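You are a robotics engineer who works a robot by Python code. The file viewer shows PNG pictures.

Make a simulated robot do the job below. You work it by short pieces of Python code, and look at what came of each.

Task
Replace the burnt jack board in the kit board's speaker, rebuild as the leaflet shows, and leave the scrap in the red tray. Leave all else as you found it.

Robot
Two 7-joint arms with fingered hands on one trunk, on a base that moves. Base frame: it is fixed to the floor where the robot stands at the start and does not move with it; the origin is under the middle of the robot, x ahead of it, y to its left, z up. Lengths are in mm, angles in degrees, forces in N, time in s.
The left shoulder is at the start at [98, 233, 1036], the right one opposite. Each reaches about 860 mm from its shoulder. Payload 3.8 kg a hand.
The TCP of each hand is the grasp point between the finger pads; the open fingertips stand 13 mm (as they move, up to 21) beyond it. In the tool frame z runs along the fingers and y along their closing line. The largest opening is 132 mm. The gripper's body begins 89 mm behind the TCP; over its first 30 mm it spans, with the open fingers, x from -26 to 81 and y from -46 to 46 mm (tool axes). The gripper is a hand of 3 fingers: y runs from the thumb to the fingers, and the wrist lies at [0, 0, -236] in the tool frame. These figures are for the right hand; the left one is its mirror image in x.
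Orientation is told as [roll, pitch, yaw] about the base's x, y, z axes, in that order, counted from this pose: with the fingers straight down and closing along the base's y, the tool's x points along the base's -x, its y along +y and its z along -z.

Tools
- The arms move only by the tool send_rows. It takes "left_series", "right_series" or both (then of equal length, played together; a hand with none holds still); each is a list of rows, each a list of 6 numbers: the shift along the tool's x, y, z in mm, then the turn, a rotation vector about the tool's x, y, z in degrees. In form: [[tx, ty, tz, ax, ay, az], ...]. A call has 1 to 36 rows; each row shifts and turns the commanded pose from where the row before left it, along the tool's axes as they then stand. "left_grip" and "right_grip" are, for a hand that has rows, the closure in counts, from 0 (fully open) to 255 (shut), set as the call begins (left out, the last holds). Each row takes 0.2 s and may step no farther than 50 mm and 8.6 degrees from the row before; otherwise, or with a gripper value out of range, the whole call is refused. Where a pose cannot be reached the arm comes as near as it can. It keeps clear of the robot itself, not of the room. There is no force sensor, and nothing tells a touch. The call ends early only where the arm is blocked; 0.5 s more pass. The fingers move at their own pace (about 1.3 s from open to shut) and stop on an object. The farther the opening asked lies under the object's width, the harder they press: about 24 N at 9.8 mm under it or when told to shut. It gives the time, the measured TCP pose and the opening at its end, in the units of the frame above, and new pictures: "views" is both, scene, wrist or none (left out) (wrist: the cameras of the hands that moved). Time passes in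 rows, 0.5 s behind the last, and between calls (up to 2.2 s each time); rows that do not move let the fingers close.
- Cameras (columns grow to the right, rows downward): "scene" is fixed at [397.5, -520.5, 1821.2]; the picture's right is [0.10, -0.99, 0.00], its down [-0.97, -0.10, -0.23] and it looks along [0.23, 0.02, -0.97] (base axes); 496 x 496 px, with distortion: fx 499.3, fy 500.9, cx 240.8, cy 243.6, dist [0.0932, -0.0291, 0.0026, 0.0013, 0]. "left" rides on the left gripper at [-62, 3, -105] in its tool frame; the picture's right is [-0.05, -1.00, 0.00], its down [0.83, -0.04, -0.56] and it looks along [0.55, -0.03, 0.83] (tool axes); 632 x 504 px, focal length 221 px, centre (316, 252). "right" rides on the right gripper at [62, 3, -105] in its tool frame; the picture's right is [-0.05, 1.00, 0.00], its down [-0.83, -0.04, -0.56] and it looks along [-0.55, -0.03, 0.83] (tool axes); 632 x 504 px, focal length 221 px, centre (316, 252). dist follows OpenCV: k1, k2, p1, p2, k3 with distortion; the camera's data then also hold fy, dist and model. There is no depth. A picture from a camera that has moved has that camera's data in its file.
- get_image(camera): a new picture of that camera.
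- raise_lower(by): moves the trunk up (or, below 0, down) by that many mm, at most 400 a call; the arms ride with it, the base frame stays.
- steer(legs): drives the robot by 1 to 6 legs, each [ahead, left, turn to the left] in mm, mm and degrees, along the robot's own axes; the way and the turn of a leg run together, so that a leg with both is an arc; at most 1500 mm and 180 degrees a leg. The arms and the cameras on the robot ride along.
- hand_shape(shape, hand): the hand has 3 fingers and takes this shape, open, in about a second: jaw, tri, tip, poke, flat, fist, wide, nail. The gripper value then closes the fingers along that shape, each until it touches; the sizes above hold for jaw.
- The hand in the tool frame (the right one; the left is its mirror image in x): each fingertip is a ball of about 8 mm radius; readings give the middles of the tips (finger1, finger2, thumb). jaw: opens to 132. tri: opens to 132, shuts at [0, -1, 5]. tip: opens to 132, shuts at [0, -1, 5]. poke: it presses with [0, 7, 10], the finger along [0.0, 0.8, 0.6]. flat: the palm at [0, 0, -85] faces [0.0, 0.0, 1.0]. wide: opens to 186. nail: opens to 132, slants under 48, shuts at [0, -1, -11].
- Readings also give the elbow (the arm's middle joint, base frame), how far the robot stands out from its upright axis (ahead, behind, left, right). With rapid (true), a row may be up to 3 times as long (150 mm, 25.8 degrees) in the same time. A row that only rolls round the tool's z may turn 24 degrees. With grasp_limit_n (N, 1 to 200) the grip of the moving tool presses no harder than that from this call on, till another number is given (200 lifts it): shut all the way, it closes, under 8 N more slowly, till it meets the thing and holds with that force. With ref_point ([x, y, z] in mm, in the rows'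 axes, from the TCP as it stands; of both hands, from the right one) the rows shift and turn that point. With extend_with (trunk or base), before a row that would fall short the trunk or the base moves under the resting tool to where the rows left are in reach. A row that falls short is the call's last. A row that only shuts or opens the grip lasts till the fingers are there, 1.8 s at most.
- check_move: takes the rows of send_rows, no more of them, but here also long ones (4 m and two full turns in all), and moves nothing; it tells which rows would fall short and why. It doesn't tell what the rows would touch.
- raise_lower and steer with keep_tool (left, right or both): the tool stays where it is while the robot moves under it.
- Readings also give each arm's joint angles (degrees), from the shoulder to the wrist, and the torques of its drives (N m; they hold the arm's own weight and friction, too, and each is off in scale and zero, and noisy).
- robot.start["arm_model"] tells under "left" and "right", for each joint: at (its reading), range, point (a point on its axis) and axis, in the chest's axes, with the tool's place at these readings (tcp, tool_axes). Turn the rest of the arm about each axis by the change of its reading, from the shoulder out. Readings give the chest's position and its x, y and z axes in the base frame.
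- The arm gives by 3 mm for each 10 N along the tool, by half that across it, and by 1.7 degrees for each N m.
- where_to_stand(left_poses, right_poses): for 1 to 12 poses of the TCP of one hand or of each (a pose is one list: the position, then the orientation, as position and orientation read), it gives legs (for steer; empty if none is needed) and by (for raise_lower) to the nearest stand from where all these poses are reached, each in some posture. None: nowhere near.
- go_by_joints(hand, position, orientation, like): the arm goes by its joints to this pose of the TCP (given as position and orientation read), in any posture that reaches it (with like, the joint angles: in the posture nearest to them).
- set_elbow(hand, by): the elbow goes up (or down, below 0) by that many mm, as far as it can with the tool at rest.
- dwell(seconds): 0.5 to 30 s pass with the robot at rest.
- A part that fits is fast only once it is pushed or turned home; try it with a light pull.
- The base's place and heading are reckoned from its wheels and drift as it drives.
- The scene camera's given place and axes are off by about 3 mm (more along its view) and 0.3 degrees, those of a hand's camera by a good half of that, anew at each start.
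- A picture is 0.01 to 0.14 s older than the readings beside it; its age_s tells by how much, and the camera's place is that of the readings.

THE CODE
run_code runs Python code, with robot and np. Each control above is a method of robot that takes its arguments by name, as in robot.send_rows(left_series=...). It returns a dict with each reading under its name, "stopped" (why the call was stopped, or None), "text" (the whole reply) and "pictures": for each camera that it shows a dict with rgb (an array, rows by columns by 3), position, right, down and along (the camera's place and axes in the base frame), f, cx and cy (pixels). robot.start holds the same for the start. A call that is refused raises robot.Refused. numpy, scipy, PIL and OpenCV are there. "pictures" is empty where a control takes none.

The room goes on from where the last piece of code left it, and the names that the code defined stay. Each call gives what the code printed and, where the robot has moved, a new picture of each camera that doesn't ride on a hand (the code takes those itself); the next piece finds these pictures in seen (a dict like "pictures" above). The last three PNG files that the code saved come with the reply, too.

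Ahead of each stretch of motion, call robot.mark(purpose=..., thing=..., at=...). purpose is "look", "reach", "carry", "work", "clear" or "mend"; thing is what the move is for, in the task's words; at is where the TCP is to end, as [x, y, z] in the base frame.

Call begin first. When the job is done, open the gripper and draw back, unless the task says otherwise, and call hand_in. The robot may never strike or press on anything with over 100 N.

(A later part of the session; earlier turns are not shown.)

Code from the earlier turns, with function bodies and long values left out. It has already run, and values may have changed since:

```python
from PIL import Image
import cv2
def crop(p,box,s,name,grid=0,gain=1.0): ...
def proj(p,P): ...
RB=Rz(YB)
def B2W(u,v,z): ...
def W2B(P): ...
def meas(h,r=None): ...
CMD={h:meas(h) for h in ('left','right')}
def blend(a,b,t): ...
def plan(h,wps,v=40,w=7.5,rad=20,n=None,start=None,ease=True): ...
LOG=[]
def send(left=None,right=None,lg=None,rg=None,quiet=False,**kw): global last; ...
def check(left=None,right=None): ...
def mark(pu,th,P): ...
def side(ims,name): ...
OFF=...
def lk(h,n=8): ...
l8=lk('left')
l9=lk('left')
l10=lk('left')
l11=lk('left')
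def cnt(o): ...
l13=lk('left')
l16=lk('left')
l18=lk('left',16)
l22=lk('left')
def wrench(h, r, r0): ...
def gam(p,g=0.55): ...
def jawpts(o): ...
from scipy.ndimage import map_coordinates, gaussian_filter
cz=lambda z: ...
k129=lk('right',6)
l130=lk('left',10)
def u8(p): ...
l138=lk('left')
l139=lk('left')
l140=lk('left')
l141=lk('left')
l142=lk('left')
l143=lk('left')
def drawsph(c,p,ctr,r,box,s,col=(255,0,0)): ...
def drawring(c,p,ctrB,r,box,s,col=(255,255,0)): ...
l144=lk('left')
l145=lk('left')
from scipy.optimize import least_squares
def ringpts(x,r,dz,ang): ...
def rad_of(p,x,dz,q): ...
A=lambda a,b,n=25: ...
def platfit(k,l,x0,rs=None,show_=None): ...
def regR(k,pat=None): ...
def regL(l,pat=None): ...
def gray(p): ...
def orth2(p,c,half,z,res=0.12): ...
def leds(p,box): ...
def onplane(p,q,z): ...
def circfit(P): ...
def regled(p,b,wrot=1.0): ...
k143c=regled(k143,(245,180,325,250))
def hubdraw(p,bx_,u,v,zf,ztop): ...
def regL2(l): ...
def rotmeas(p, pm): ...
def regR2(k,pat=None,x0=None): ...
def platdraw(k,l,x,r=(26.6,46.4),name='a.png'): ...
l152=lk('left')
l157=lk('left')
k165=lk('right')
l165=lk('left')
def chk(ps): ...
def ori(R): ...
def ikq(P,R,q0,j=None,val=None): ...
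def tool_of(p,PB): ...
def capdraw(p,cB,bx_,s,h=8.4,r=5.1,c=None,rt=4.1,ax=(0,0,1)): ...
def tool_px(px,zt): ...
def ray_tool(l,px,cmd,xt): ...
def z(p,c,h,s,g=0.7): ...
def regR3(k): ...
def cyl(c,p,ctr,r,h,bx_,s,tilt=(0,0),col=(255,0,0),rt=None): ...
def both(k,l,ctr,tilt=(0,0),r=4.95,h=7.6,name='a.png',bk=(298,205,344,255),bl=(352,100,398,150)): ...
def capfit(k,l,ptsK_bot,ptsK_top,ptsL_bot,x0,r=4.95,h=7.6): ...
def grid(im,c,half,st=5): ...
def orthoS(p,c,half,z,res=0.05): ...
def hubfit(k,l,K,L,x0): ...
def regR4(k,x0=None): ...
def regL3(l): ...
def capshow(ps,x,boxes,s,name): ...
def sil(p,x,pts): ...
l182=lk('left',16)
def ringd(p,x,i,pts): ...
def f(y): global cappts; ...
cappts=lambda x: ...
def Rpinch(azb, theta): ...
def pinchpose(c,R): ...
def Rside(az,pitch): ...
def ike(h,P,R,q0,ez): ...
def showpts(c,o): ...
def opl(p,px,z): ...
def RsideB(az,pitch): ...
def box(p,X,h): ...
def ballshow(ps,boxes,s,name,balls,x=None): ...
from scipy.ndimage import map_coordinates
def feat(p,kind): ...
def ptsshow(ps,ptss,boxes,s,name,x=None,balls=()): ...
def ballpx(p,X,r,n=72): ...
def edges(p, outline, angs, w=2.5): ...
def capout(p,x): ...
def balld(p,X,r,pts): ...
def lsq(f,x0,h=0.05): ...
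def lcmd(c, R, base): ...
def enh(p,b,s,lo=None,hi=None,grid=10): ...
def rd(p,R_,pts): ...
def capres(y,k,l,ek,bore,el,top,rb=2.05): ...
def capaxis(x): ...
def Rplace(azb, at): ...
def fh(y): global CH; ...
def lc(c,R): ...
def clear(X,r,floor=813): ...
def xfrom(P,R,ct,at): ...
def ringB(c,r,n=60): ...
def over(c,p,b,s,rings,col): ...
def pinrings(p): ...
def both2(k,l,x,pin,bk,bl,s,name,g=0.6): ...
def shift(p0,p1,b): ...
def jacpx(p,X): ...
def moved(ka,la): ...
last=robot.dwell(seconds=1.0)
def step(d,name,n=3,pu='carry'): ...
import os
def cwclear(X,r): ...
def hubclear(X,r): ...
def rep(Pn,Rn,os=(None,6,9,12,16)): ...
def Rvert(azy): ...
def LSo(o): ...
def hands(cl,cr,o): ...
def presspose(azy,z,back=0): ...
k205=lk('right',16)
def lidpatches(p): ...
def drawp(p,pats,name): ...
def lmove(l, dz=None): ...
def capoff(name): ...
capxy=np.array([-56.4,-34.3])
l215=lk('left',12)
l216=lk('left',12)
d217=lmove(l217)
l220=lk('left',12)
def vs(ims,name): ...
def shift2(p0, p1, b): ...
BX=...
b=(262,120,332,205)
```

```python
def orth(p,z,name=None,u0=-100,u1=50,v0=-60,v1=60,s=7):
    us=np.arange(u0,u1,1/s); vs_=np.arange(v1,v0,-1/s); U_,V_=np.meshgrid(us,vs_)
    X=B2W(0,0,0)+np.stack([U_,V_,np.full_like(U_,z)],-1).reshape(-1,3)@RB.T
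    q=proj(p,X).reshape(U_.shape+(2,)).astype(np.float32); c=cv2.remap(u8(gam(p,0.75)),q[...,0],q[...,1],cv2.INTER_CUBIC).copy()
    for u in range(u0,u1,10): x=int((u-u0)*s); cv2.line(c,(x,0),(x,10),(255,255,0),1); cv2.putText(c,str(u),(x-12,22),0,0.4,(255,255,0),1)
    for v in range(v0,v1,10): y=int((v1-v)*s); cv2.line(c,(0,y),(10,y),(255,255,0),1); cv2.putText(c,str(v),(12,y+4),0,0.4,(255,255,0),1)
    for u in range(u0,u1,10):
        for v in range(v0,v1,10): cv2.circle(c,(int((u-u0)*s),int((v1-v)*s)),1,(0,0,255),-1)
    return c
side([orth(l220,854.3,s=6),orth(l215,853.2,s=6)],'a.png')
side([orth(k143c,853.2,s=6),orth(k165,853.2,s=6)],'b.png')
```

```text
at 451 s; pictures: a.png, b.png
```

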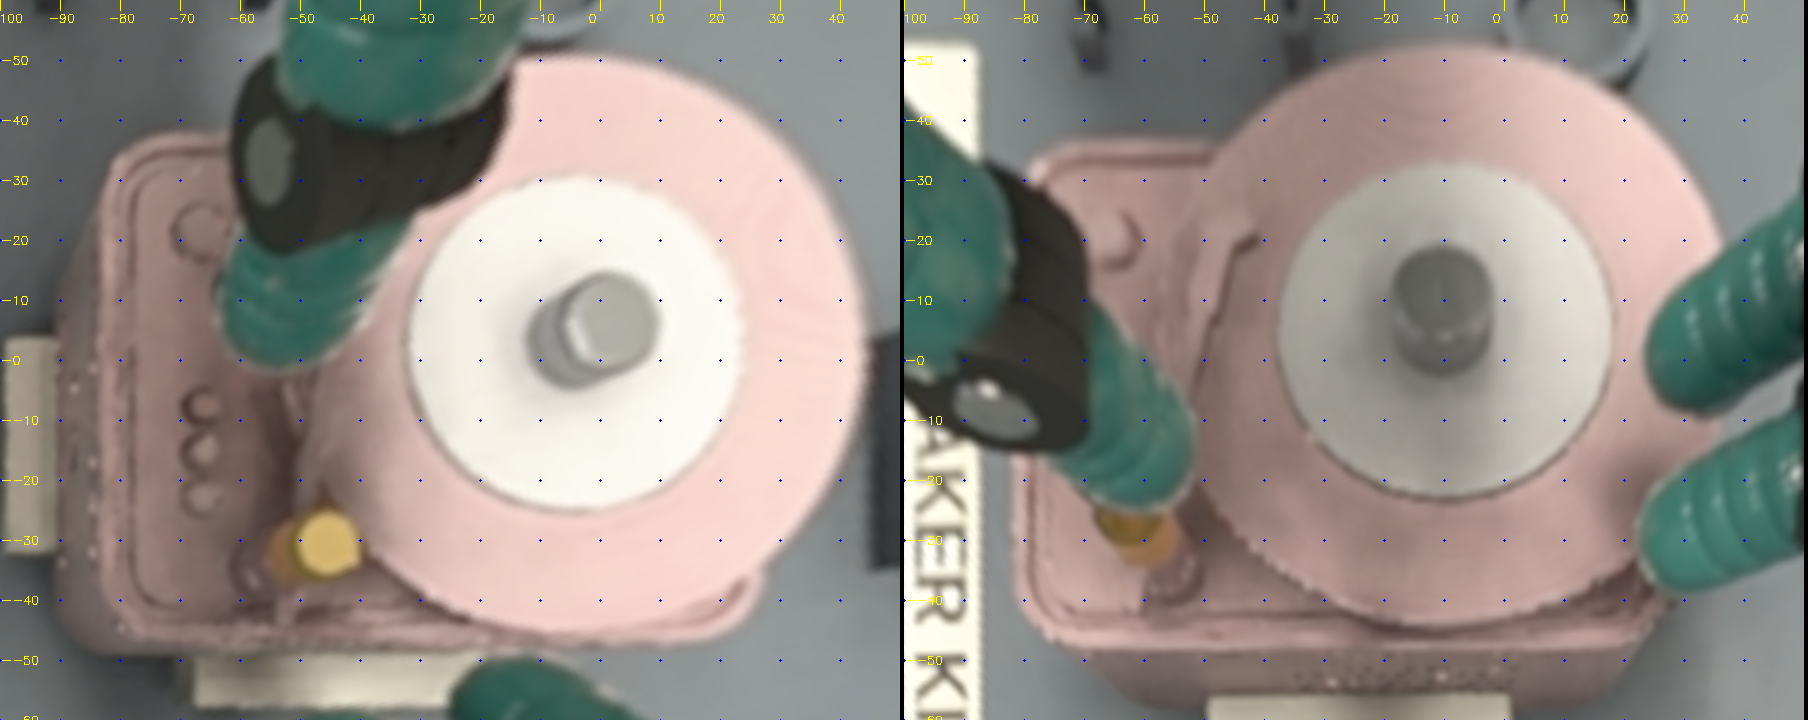

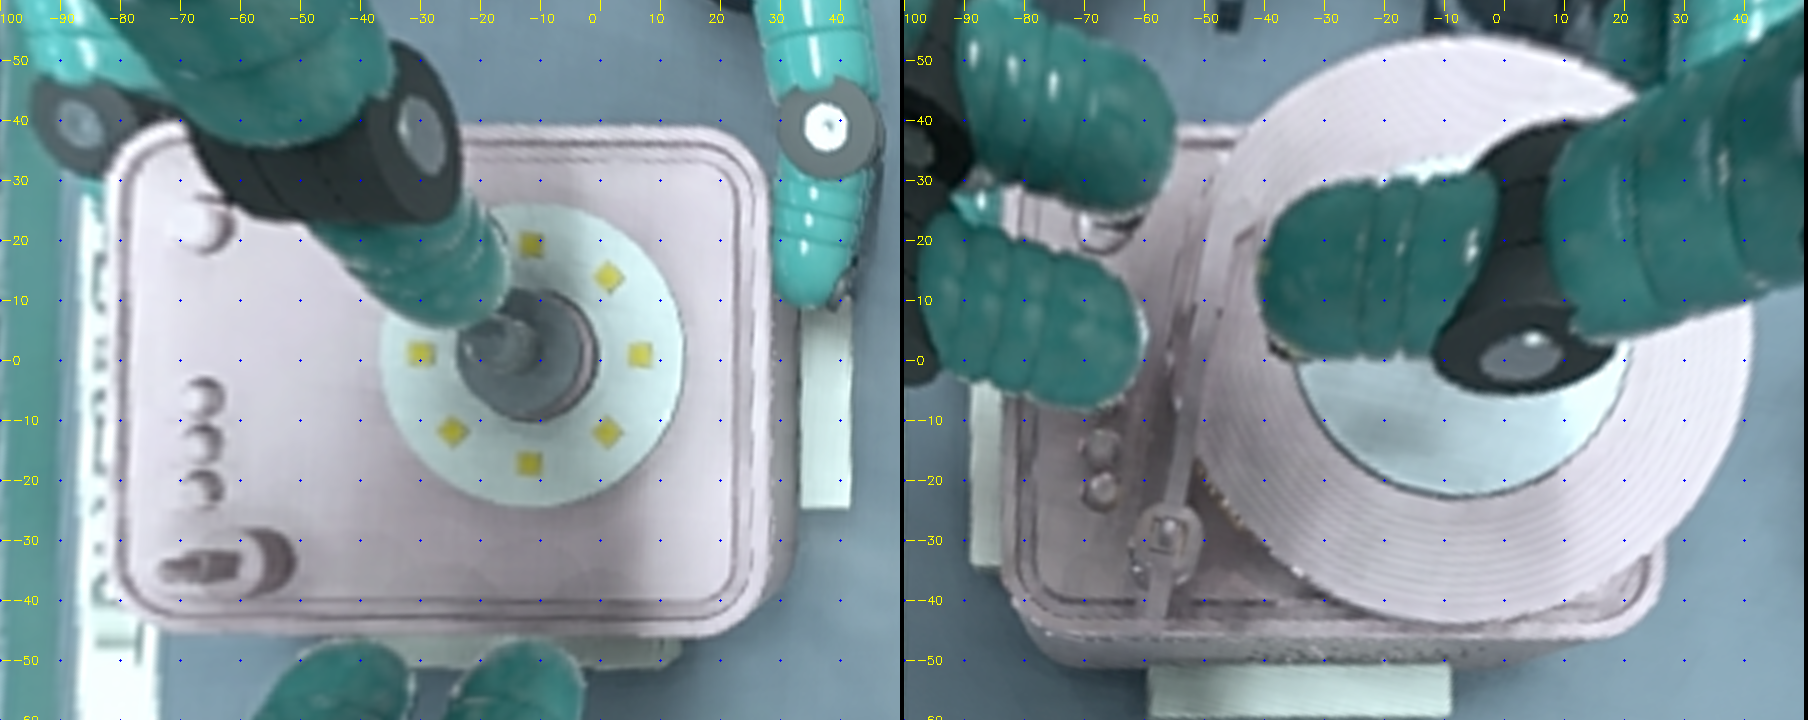

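```python
Rp2=Rvert(340); o=56; j=jawpts(o); print(j['F1'],j['F1n'])
midF=np.array([-64.3,21.1])
def fpose(ztcp,m=midF): return (B2W(m[0],m[1],ztcp)-Rp2@np.array([0,j['F1'][1],0])-RB@OFF['left'][0],Rp2)
hov=fpose(879.5); c0=CMD['left']
lp=plan('left',[(np.r_[hov[0][:2],c0[0][2]],Rp2),hov],v=16,w=7.5,rad=8)
print([[round(float(W2B(P_+R_@j[k])[2]),1) for k in ('Tn','F1n')]+[W2B(P_+R_@j['F1'])[:2].round().tolist()] for P_,R_ in lp])
check(left=lp)
mark('mend','lid',hov[0])
r=send(left=lp,lg=cnt(o)); print(last['left_fingertips']); r_h=last
l221=lk('left',12); k221=lk('right',16)
P,R=l221['P'],l221['R']; b=box(l221,B2W(-60,18,858),55); s=8
c=crop(gam(l221,0.7),b,s,None,grid=10)
over(c,l221,b,s,[ringB((-66.3,22,855.3),5),ringB((-11,-0.5,861),46,200),ringB((-66.2,-7,854.3),3.3)],(0,0,255))
for k in ('F1','F2'):
    cv2.polylines(c,[np.round((ballpx(l221,P+R@j[k],7.7)-np.array(b[:2])+0.5)*s*8).astype(np.int32)],True,(255,0,255),1,cv2.LINE_AA,3); print(k,W2B(P+R@j[k]),W2B(P+R@j[k+'n']))
side([c,crop(gam(k221,0.6),(270,0,400,110),8,None,grid=10)],'a.png')
```

```text
[12.  36.   4.7] [12.   39.39 14.32]
[[884.9, 884.3, [-39.0, -59.0]], [884.9, 884.3, [-40.0, -46.0]], [884.9, 884.3, [-42.0, -34.0]], [884.9, 884.3, [-44.0, -21.0]], [884.9, 884.3, [-47.0, -8.0]], [884.9, 884.3, [-51.0, 6.0]], [884.9, 884.3, [-55.0, 20.0]], [880.4, 879.9, [-59.0, 32.0]], [869.5, 868.9, [-59.0, 33.0]], [865.1, 864.5, [-59.0, 33.0]]]
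10 every row is in reach
left fingertips at the last pose, as now bent (base frame): [[616.0, -318.0, 875.0], [627.0, -296.0, 874.0], [571.0, -280.0, 876.0]]
left B [-98.98  35.12 879.2 ] err [-2.05  0.91  0.4 ] [-0.21  0.29 -0.35] open 55.2 q [137.7, 32.7, -80.9, 103.4, -72.1, 84.2, -101.5] elbow [ -77.59  332.96 1135.5 ]
[[-11.6, 35.3, 5.1], [12.9, 35.8, 5.8], [-0.1, -36.7, 3.8]]
Traceback (most recent call last):
  File "code23", line 7, in lk
    def lk(h,n=8): return cc(look(h,n))
                             ~~~~^^^^^
  File "code18", line 8, in look
    p=fix(h,grab(h,n)); p['cmd']=CMD[h]
  File "code18", line 6, in fix
    def fix(h,p): return camat(h,*toolpose(h,p),p['rgb'])
                                  ~~~~~~~~^^^^^
  File "code18", line 3, in toolpose
    R=orth(camaxes(p)@CA[h].T); return np.array(p['position'])-R@nomcam(h),R
TypeError: orth() missing 1 required positional argument: 'z'
at 454 s; pictures: scene
```

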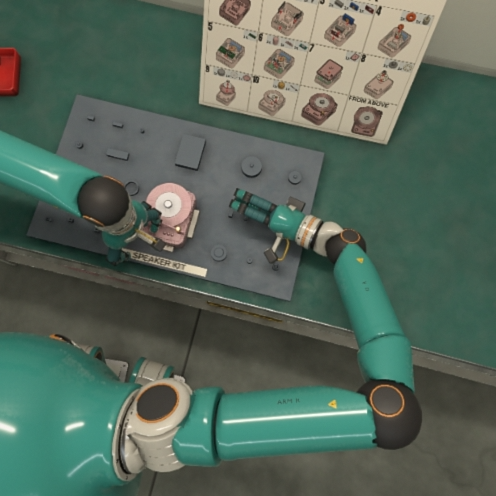

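```python
topview=orth
def orth(M):
    U_,_,Vt_=np.linalg.svd(M); return U_@Vt_
r_h=last
l221=lk('left',12); k221=lk('right',16)
P,R=l221['P'],l221['R']; b=box(l221,B2W(-60,18,858),55); s=8
c=crop(gam(l221,0.7),b,s,None,grid=10)
over(c,l221,b,s,[ringB((-66.3,22,855.3),5),ringB((-11,-0.5,861),46,200),ringB((-66.2,-7,854.3),3.3)],(0,0,255))
for k in ('F1','F2'):
    cv2.polylines(c,[np.round((ballpx(l221,P+R@j[k],7.7)-np.array(b[:2])+0.5)*s*8).astype(np.int32)],True,(255,0,255),1,cv2.LINE_AA,3); print(k,W2B(P+R@j[k]),W2B(P+R@j[k+'n']))
side([c,crop(gam(k221,0.6),(270,0,400,110),8,None,grid=10)],'a.png')
```

```text
left settled B [-97.14  34.15 878.16] minus cmd [-0.21 -0.06 -0.64] [-0.12, 0.36, -0.37]
right settled B [  26.16 -124.89  893.66] minus cmd [-0.23 -0.01  2.08] [-0.1, -0.17, -0.0]
F1 [-60.19  32.35 874.87] [-56.99  31.19 865.25]
F2 [-68.42   9.8  874.83] [-65.22   8.65 865.22]
at 454 s; pictures: a.png
```

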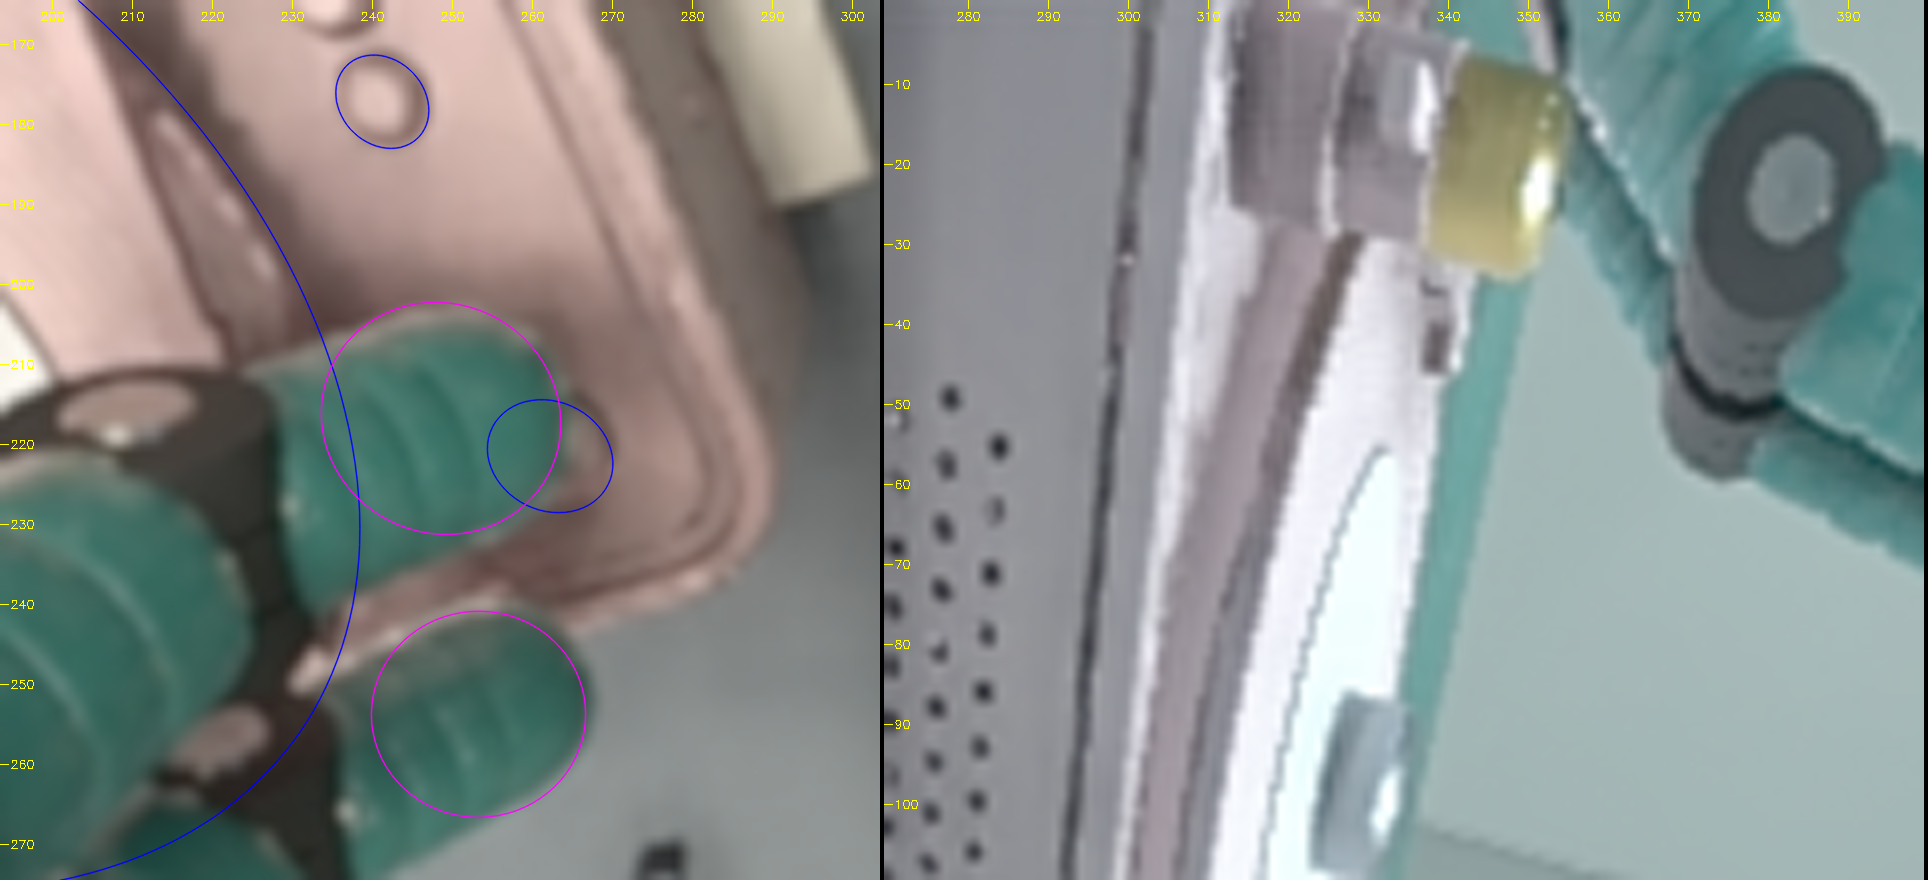

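```python
cL=CMD['left']
rows=[(cL[0]+np.array([0,0,-dz]),cL[1]) for dz in (3,7,10,12.5,15,17.5,19.5,20.5)]
mark('work','lid',rows[-1][0])
r=send(left=rows); print(last['left_fingertips'],'wrench',wrench('left',last,r_h))
def lidlook(n):
    l=lk('left',8); k=lk('right',16); globals()['l'+n]=l; globals()['k'+n]=k
    g=shift2(k205,k,BX['grille'])[0]; print(n,np.round(g,2),{nm:round(float(shift2(k205,k,b)[0][0]-g[0]),2) for nm,b in list(BX.items())[1:]})
    side([crop(gam(k,0.6),(255,0,365,170),5,None,grid=10),crop(gam(l,0.7),(190,160,310,290),6,None,grid=10)],'b.png')
lidlook('222')
```

```text
left B [-95.5   34.11 865.1 ] err [ 1.43 -0.11  6.8 ] [-0.46 -0.68 -0.35] open 55.7 q [136.5, 32.4, -81.9, 104.6, -74.6, 82.6, -100.4] elbow [ -76.62  331.89 1130.8 ]
[[-11.5, 35.0, 4.2], [12.3, 35.9, 4.8], [-0.1, -36.7, 3.8]] wrench [   0.1    1.4  -13.5 -327.2  391.1   12.7]
left settled B [-97.82  35.09 863.07] minus cmd [-0.89  0.88  4.77] [-0.63, -0.64, -0.34]
right settled B [  25.63 -124.76  893.9 ] minus cmd [-0.76  0.13  2.32] [-0.1, -0.2, 0.0]
222 [-0.62  1.44] {'rim-u': 0.81, 'rim+u': 0.17, 'spindle': 0.04, 'label': -0.03, 'platter+u': 0.06}
at 456 s; pictures: scene, b.png
```

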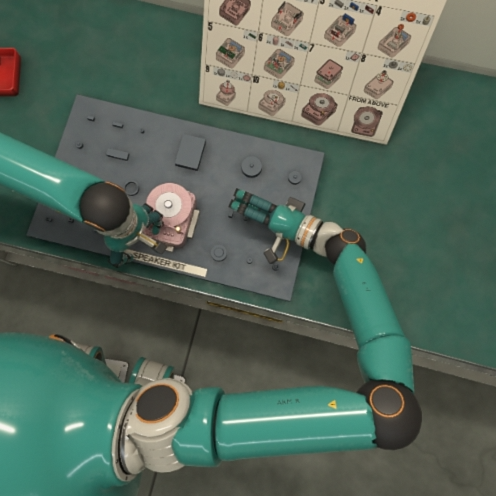

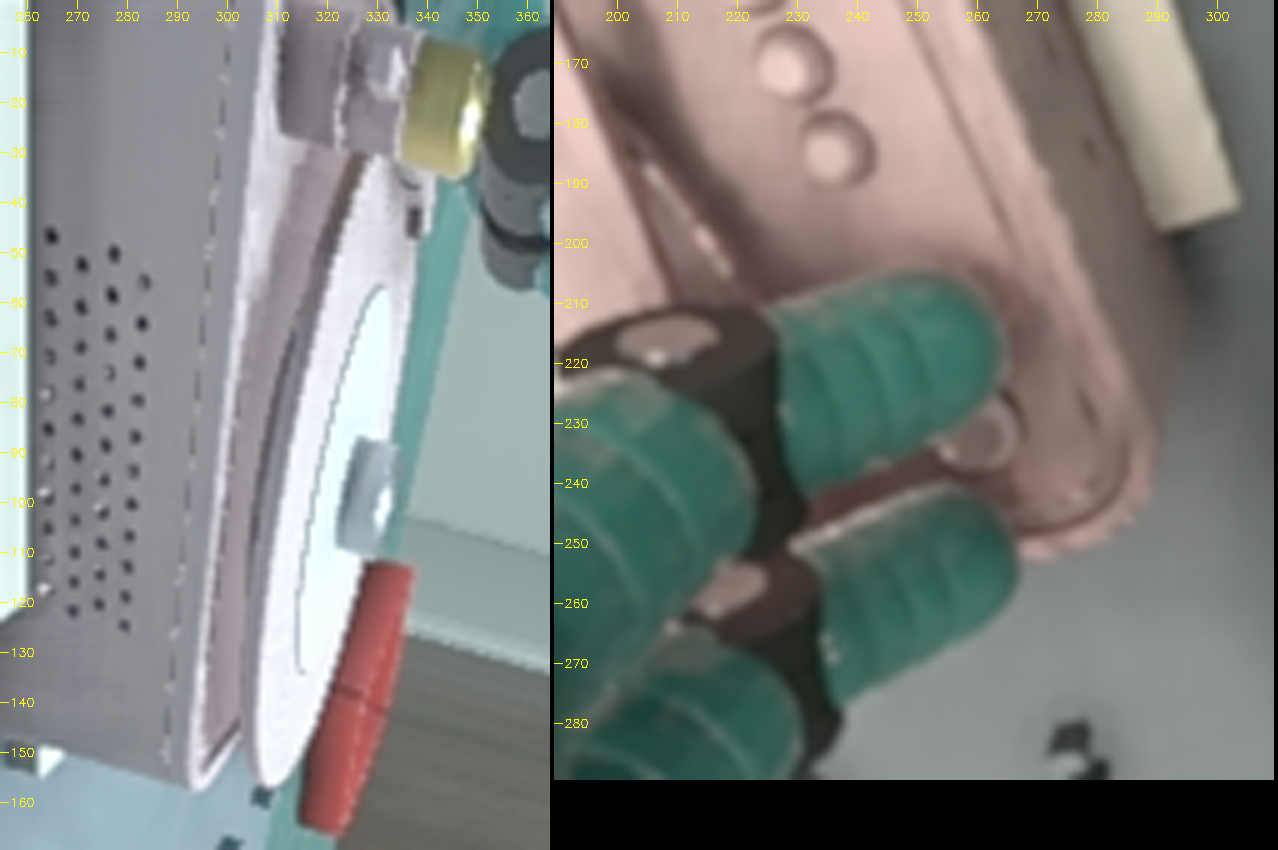

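```python
rows=[(cL[0]+np.array([0,0,-dz]),cL[1]) for dz in (22.5,25,26.5,26.5,22,16,10,3,-1)]
mark('work','lid',rows[2][0])
r=send(left=rows); print(last['left_fingertips'])
lidlook('223')
```

```text
left B [-96.98  34.6  879.7 ] err [-0.06  0.39 -0.1 ] [-0.12  0.26 -0.35] open 55.7 q [137.9, 32.6, -81.2, 103.3, -72.0, 84.0, -101.5] elbow [ -79.16  334.05 1138.5 ]
[[-11.5, 36.7, 4.7], [11.8, 35.8, 5.3], [-0.1, -36.7, 3.8]]
left settled B [-96.49  34.98 880.72] minus cmd [0.44 0.77 0.92] [-0.04, 0.12, -0.27]
right settled B [  26.17 -124.9   893.77] minus cmd [-0.23 -0.02  2.18] [-0.1, -0.18, -0.01]
223 [-0.49  0.73] {'rim-u': 0.78, 'rim+u': 0.11, 'spindle': 0.06, 'label': 0.07, 'platter+u': 0.09}
at 458 s; pictures: scene, b.png
```

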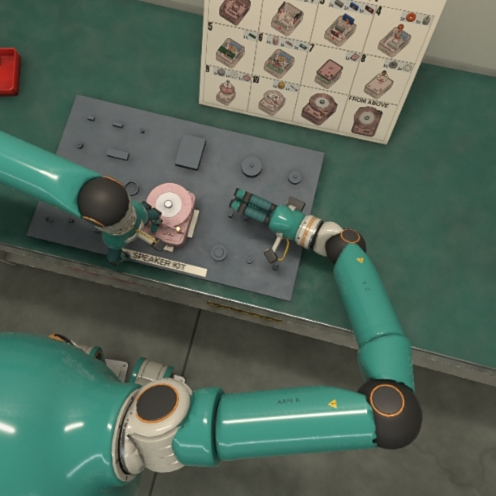

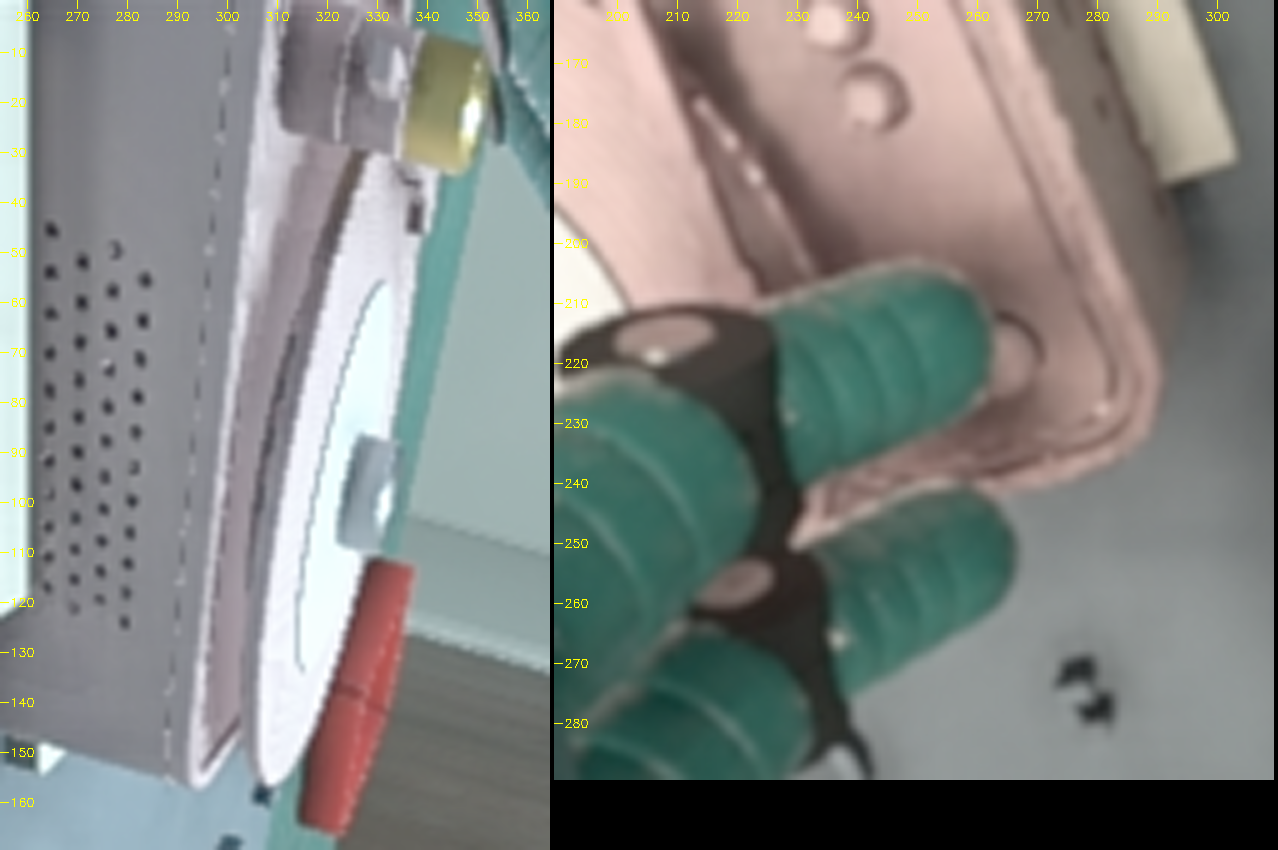

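```python
b=box(l8,B2W(-27,10,845),55)
side([crop(gam(l,0.7),b,5,None,grid=10) for l in (l9,l10,l11)],'a.png')
for r_,c_ in LOG[:30]:
    P_,R_=meas('right',r_); print(round(r_['time_s'],1),r_['right_shape'],r_['right_opening'],'cmd',W2B(c_['right'][0]).round(1),'err',(RB.T@(P_-c_['right'][0])).round(1),'L',r_['left_opening'])
side([crop(gam(l,0.7),(195,100,445,290),3,None,grid=20) for l in (l16,l18)],'b.png')
```

```text
10.1 jaw 132.0 cmd [ 322. -215. 1062.] err [-1.2 -2.8  1.7] L 131.9
11.3 jaw 132.0 cmd [ 278. -180.  985.] err [-1.9 -0.9  0.4] L 131.9
15.6 tri 32.8 cmd [-44. -33. 905.] err [ 0.5 -0.2  1.2] L 131.9
18.2 tip 41.3 cmd [-56.6 -33.  893. ] err [ 0.3 -0.5  0.8] L 131.9
19.4 tip 8.2 cmd [-56.6 -33.  893. ] err [ 0.3 -0.4  0.8] L 131.9
22.0 tip 9.0 cmd [-55.  -36.7 887. ] err [ 0.2  0.9 -0.7] L 131.9
23.2 tip 9.1 cmd [-53.4 -36.8 874.6] err [0.2 0.4 1.4] L 131.9
23.9 tip 0.0 cmd [-53.4 -36.8 874.6] err [0.3 0.2 1.9] L 131.9
25.4 tip 0.0 cmd [-53.4 -36.8 880.6] err [0.1 0.7 0.6] L 131.9
26.5 tip 0.0 cmd [-53.4 -36.8 875.6] err [-1.  -2.5  0.7] L 131.9
27.9 tip 18.1 cmd [-53.4 -36.8 875.6] err [0.5 0.2 0.7] L 131.9
33.4 tip 15.1 cmd [-49.3 -31.7 887. ] err [1.3 0.4 0.2] L 131.9
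35.2 tip 100.1 cmd [-42.1 -57.1 892. ] err [0.  0.1 0.7] L 131.9
37.1 tip 100.1 cmd [-42.1 -57.1 892. ] err [-0.1  0.1  0.6] L 105.9
40.1 tip 100.1 cmd [-10.    0.7 892. ] err [ -8.3 -12.4   1.1] L 105.1
41.6 tip 25.1 cmd [-49.6 -31.  891. ] err [-4.7 -6.2  1.5] L 105.1
43.6 tip 14.7 cmd [-50.8 -30.6 874.7] err [ 0.8 -0.4  0.4] L 105.1
45.1 tip 3.4 cmd [-50.5 -30.  874.7] err [-0.4 -0.8  0.3] L 105.1
47.0 tip 0.0 cmd [-50.5 -30.  883.7] err [ 0.2 -0.   0.2] L 105.1
48.6 tip 30.3 cmd [ -85. -135.  915.] err [-0.3 -0.7  1. ] L 105.1
57.2 tip 30.8 cmd [-102.5 -168.4  828. ] err [ 0.5 -0.2  2.5] L 105.1
60.3 tip 29.6 cmd [-102.5 -153.9  835. ] err [ 0.4  1.  -0.5] L 105.0
62.0 tip 29.7 cmd [ -85. -125.  890.] err [ 0.8  0.1 -1.5] L 105.0
65.2 nail 20.3 cmd [-51.3 -10.  884.5] err [ 1.9  0.4 -0.7] L 105.0
67.1 nail 10.4 cmd [-52.9 -10.6 859.8] err [ 0.7 -0.   0.2] L 105.0
67.7 nail 10.4 cmd [-52.9 -10.6 859.3] err [ 0.6 -0.4 -0.4] L 105.0
69.0 nail 0.0 cmd [-52.9 -10.6 859.3] err [ 0.5 -0.3 -0.1] L 105.0
70.5 nail 0.0 cmd [-52.9 -10.6 873.3] err [ 1.1  0.4 -0.2] L 105.0
72.7 nail 0.0 cmd [  12.  -130.9  837.8] err [-0.3 -0.6 -0.8] L 105.0
74.4 nail 0.0 cmd [  11.8 -130.3  820.2] err [0.  0.2 0.9] L 105.0
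at 458 s; pictures: a.png, b.png
```

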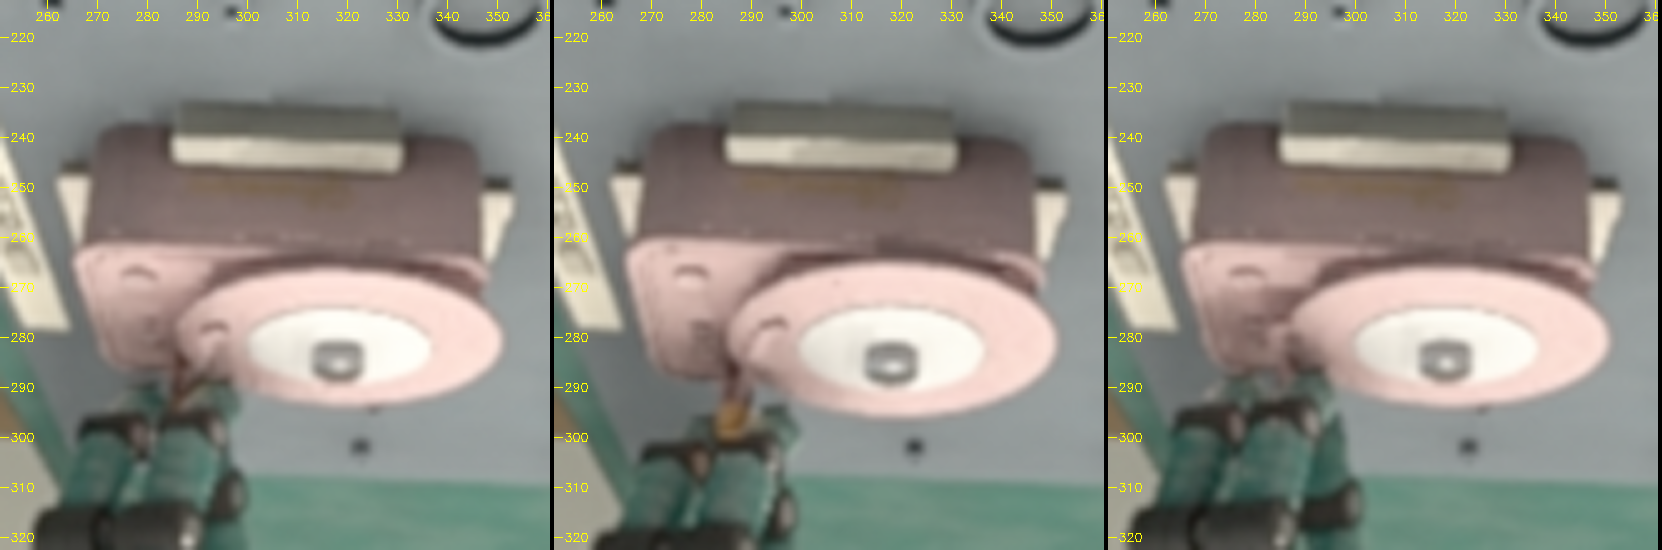

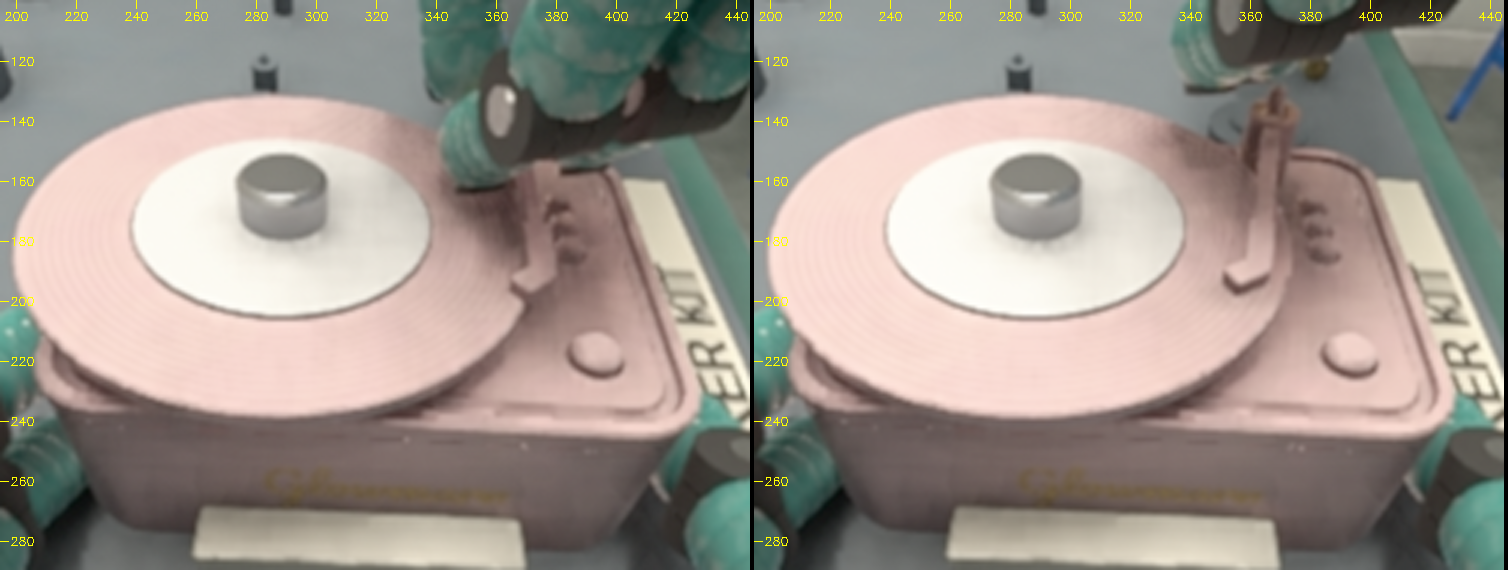

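```python
pin3=(l216['cmd'][0]+RB@np.array([0.5,0.3,0.9]),l216['cmd'][1]); c0=CMD['left']
lp=plan('left',[(np.r_[c0[0][:2],895],blend(c0,pin3,0.1)[1]),(np.r_[pin3[0][:2],893],blend(c0,pin3,0.95)[1]),pin3],v=13,w=7.5,rad=6)
j=jawpts(16); print([[round(float(np.hypot(*(W2B(P_+R_@j[k])[:2]-capxy))),1) for k in ('T','F1','F2')]+[round(float(W2B(P_+R_@j['Tn'])[2]),1)] for P_,R_ in lp])
mark('reach','gold cap',pin3[0])
r=send(left=lp,lg=cnt(14)); print(last['left_fingertips']); r_h=last
l224=lk('left',12); k224=lk('right',16); d224=lmove(l224); print(d224,'(pinch before was at',d217,')')
side([crop(gam(k224,0.6),(290,0,380,80),9,None,grid=5),crop(gam(l224,0.7),(272,205,352,285),9,None,grid=5)],'a.png')
```

```text
[[93.7, 76.5, 59.6, 872.1], [88.8, 68.6, 53.9, 880.3], [77.3, 54.1, 42.2, 880.0], [65.5, 39.8, 31.3, 879.7], [53.5, 25.8, 21.9, 879.4], [41.2, 13.1, 16.0, 879.0], [28.7, 8.9, 17.1, 878.7], [18.5, 16.8, 22.1, 873.7], [18.4, 17.0, 22.3, 864.4], [18.3, 17.0, 22.3, 860.7]]
left B [-61.94 -34.43 876.6 ] err [-1.18  0.45  1.4 ] [-0.06  0.19 -0.55] open 14.8 q [134.9, 19.4, -77.6, 82.4, -76.5, 89.4, -160.8] elbow [ -79.02  261.84 1106.3 ]
[[-11.7, 14.4, 4.7], [12.2, 15.0, 4.6], [-0.5, -16.5, 4.2]]
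left settled B [-60.87 -35.74 876.3 ] minus cmd [-0.11 -0.86  1.1 ] [-0.07, 0.27, -0.51]
right settled B [  26.16 -124.89  893.55] minus cmd [-0.24 -0.01  1.97] [-0.09, -0.16, -0.0]
pose [-0.26, 0.26, 1.46, 0.0, 0.0, 0.0] ncc [0.99, 0.98, 0.88, 0.97, 0.99]
[ 0.26 -0.26 -1.46] (pinch before was at [-0.09 -0.01 -2.18] )
at 461 s; pictures: scene, a.png
```

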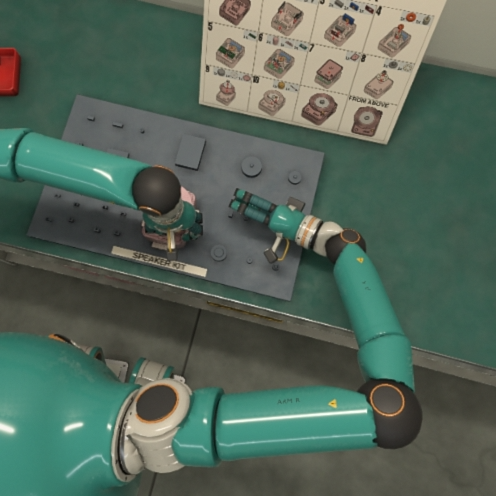

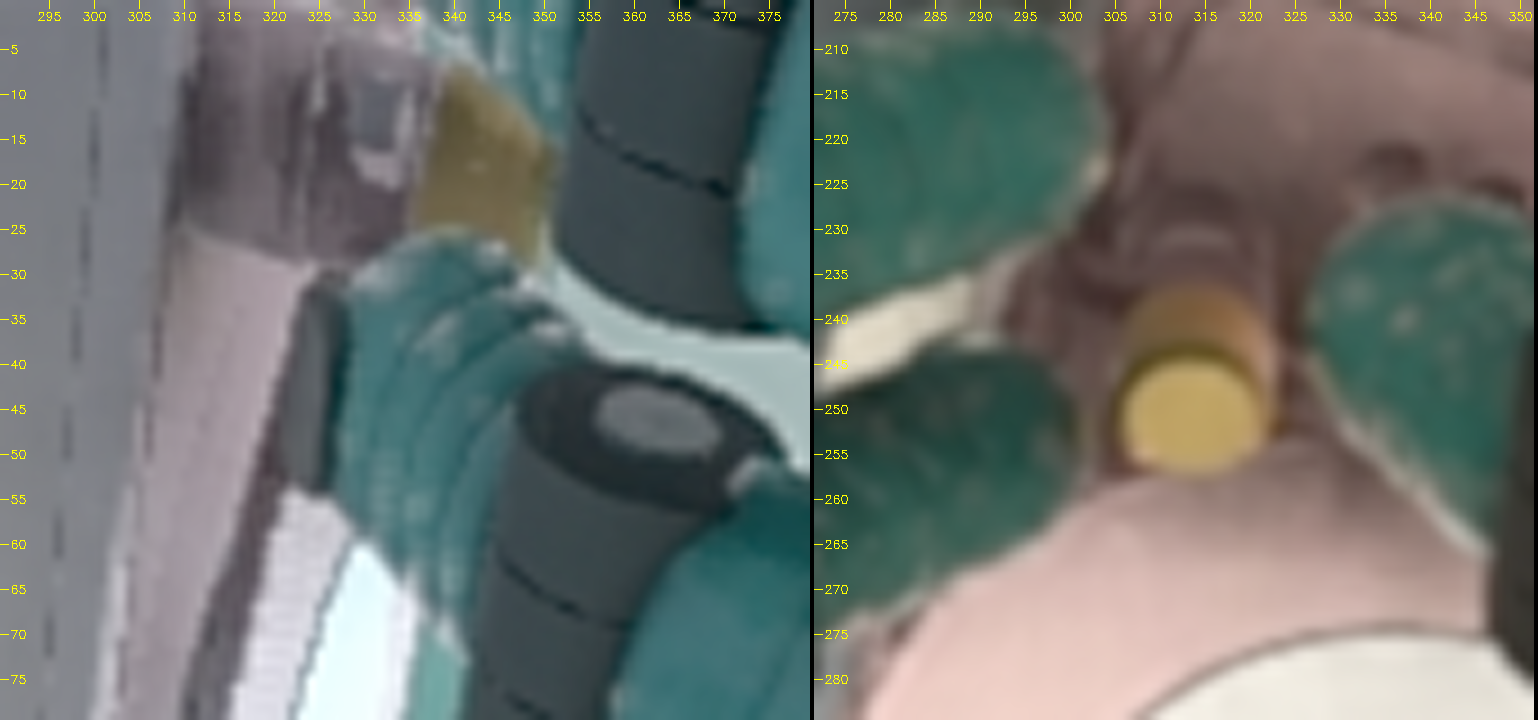

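```python
c0=CMD['left']; tg=(c0[0]+RB@np.array([-0.2,0.2,-0.8]),c0[1])
mark('work','lid',tg[0])
r=send(left=[tg]*6,lg=255,grasp_limit_n=1.2); print(last['left_fingertips']); r_g=last
l225=lk('left',12); k225=lk('right',16); d225=lmove(l225); print(d225)
side([crop(gam(k225,0.6),(290,0,380,80),9,None,grid=5),crop(gam(l225,0.7),(272,205,352,285),9,None,grid=5)],'a.png')
```

```text
left B [-62.35 -34.39 876.1 ] err [-1.39  0.29  1.7 ] [-0.16  0.16 -0.45] open 2.6 q [134.9, 19.4, -77.7, 82.5, -76.6, 89.4, -160.7] elbow [ -79.02  261.84 1106.3 ]
[[-11.9, 6.7, 4.9], [13.0, 11.4, 4.9], [-0.4, -10.7, 4.0]]
left settled B [-60.65 -36.28 875.61] minus cmd [ 0.31 -1.6   1.21] [-0.16, 0.23, -0.43]
right settled B [  26.16 -124.89  893.66] minus cmd [-0.23 -0.01  2.08] [-0.1, -0.17, -0.0]
pose [-0.27, 0.31, 2.43, 0.0, 0.0, 0.0] ncc [1.0, 0.99, 0.63, 0.94, 1.0]
[ 0.27 -0.31 -2.43]
at 463 s; pictures: scene, a.png
```

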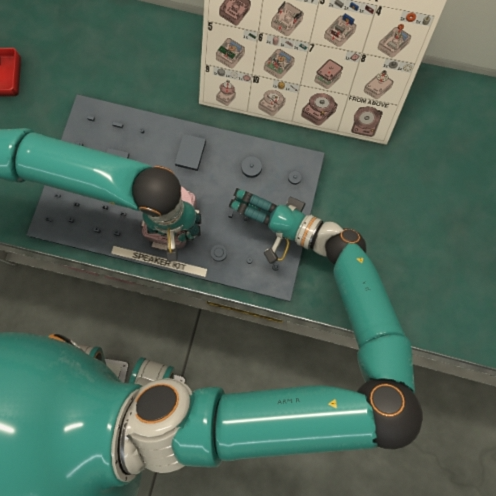

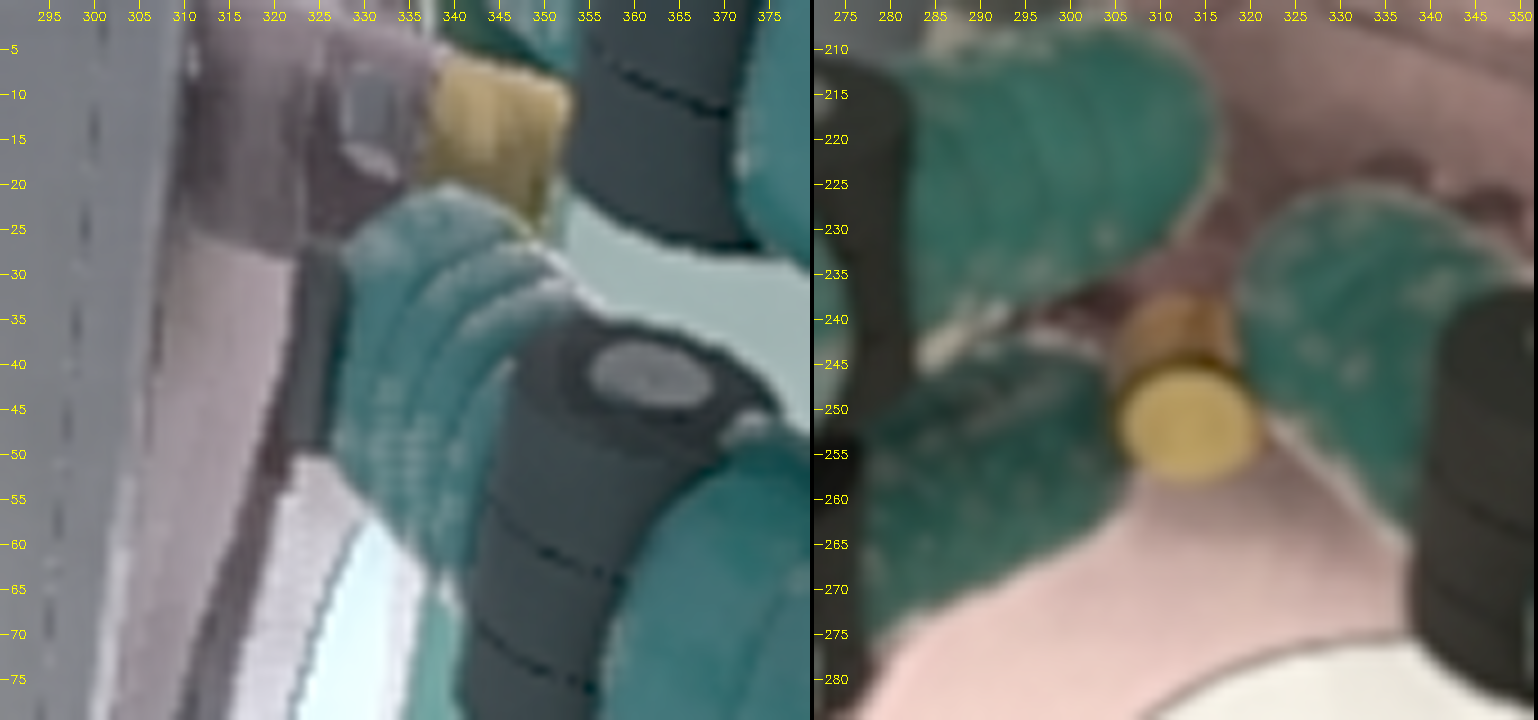

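```python
c0=CMD['left']; tg=(c0[0]+np.array([0,0,1.0]),c0[1]); cG=c0
mark('work','lid',tg[0])
r=send(left=plan('left',[tg],n=3)); print(last['left_fingertips'],wrench('left',last,r_g))
l226=lk('left',12); k226=lk('right',16); print('hand moved',lmove(l226)-d225)
side([crop(gam(k,0.6),(255,0,385,165),5,None,grid=10) for k in (k225,k226)],'a.png')
for nm,b in (('nest',(225,20,262,125)),('grille',BX['grille']),('rim-u',BX['rim-u']),('rim+u',BX['rim+u']),('post',(305,2,322,26)),('cap',(335,4,351,19)),('finger',(345,35,380,70))): print(nm,shift2(k225,k226,b))
```

```text
left B [-62.51 -34.01 876.6 ] err [-1.55  0.67  1.2 ] [-0.16  0.16 -0.45] open 2.8 q [134.9, 19.5, -77.6, 82.7, -76.6, 89.4, -160.6] elbow [ -79.02  261.84 1106.3 ]
[[-11.9, 6.7, 4.9], [10.9, 11.4, 5.9], [-0.4, -10.7, 4.0]] [  1.4  -1.6   0.9 361.9 252.1 -23.3]
left settled B [-60.85 -35.82 876.09] minus cmd [ 0.11 -1.14  0.69] [-0.17, 0.24, -0.43]
right settled B [  26.16 -124.89  893.67] minus cmd [-0.24 -0.01  2.08] [-0.09, -0.17, -0.0]
pose [-0.17, -0.11, 1.98, 0.0, 0.0, 0.0] ncc [1.0, 0.99, 0.65, 0.95, 1.0]
hand moved [-0.1   0.42  0.45]
nest (array([ 0.05, -0.19]), np.float64(0.9960983728579501))
grille (array([ 0.21, -0.62]), np.float64(0.9498075986964822))
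rim-u (array([0.18, 0.57]), np.float64(0.9670242325414198))
rim+u (array([ 0.12, -0.17]), np.float64(0.9791846376632609))
post (array([ 0.26, -0.19]), np.float64(0.9502997499097697))
cap (array([ 0.45, -0.68]), np.float64(0.954341577905194))
finger (array([ 1.23, -0.13]), np.float64(0.9703375789987858))
at 464 s; pictures: scene, a.png
```

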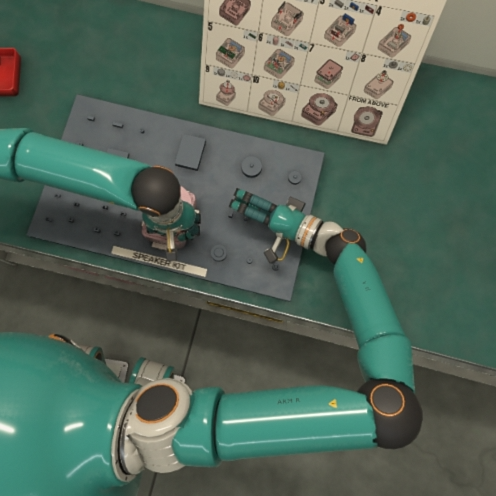

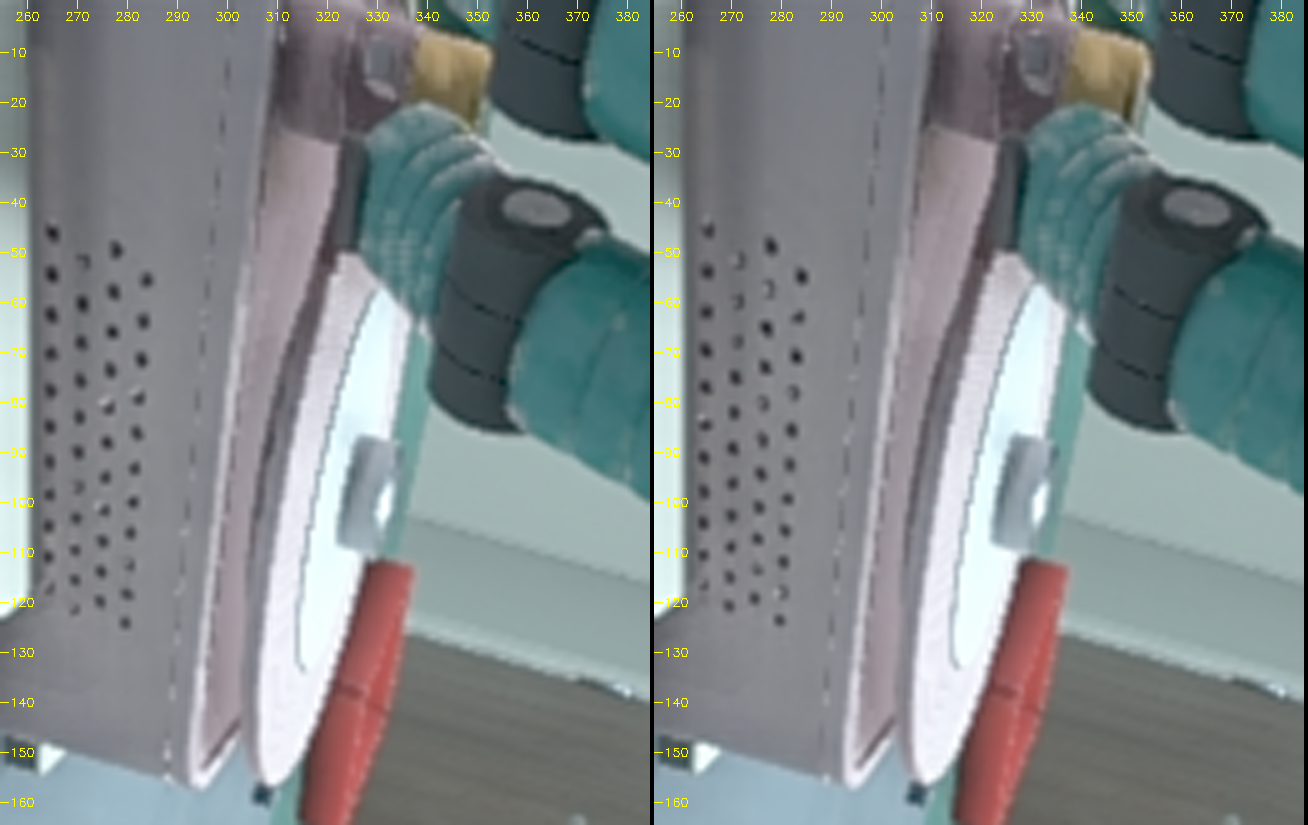

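```python
c0=CMD['left']; tg=(c0[0]+np.array([0,0,1.0]),c0[1])
mark('work','lid',tg[0])
r=send(left=plan('left',[tg],n=3)); print(last['left_fingertips'],wrench('left',last,r_g))
l227=lk('left',12); k227=lk('right',16); print('hand moved',lmove(l227)-d225)
side([crop(gam(k,0.6),(255,0,385,165),5,None,grid=10) for k in (k225,k227)],'a.png')
for nm,b in (('nest',(225,20,262,125)),('grille',BX['grille']),('rim-u',BX['rim-u']),('rim+u',BX['rim+u']),('post',(305,2,322,26)),('cap',(335,4,351,19)),('finger',(345,35,380,70))): print(nm,shift2(k225,k227,b))
```

```text
left B [-62.79 -34.15 877.3 ] err [-1.83  0.53  0.9 ] [-0.06  0.19 -0.55] open 1.8 q [135.0, 19.5, -77.5, 82.6, -76.5, 89.5, -160.6] elbow [ -79.92  262.52 1108.5 ]
[[-11.9, 6.7, 4.9], [10.9, 11.4, 5.9], [-0.4, -10.7, 4.0]] [   0.2    0.7    2.9 -168.6   62.8  -35.9]
left settled B [-61.61 -34.83 877.49] minus cmd [-0.65 -0.15  1.09] [-0.09, 0.27, -0.48]
right settled B [  26.17 -124.9   893.66] minus cmd [-0.23 -0.02  2.07] [-0.09, -0.17, -0.01]
pose [-0.1, 0.04, 1.14, 0.0, 0.0, 0.0] ncc [1.0, 0.99, 0.66, 0.96, 1.0]
hand moved [-0.17  0.26  1.28]
nest (array([ 0.06, -0.2 ]), np.float64(0.9957596536733051))
grille (array([ 0.23, -0.63]), np.float64(0.9403475575855937))
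rim-u (array([0.11, 1.33]), np.float64(0.9602493892517742))
rim+u (array([ 0.14, -0.13]), np.float64(0.9787442078298204))
post (array([0.26, 0.21]), np.float64(0.9427688989540781))
cap (array([ 1.45, -0.19]), np.float64(0.9111631787177981))
finger (array([ 2.43, -0.34]), np.float64(0.9441458590679833))
at 464 s; pictures: scene, a.png
```

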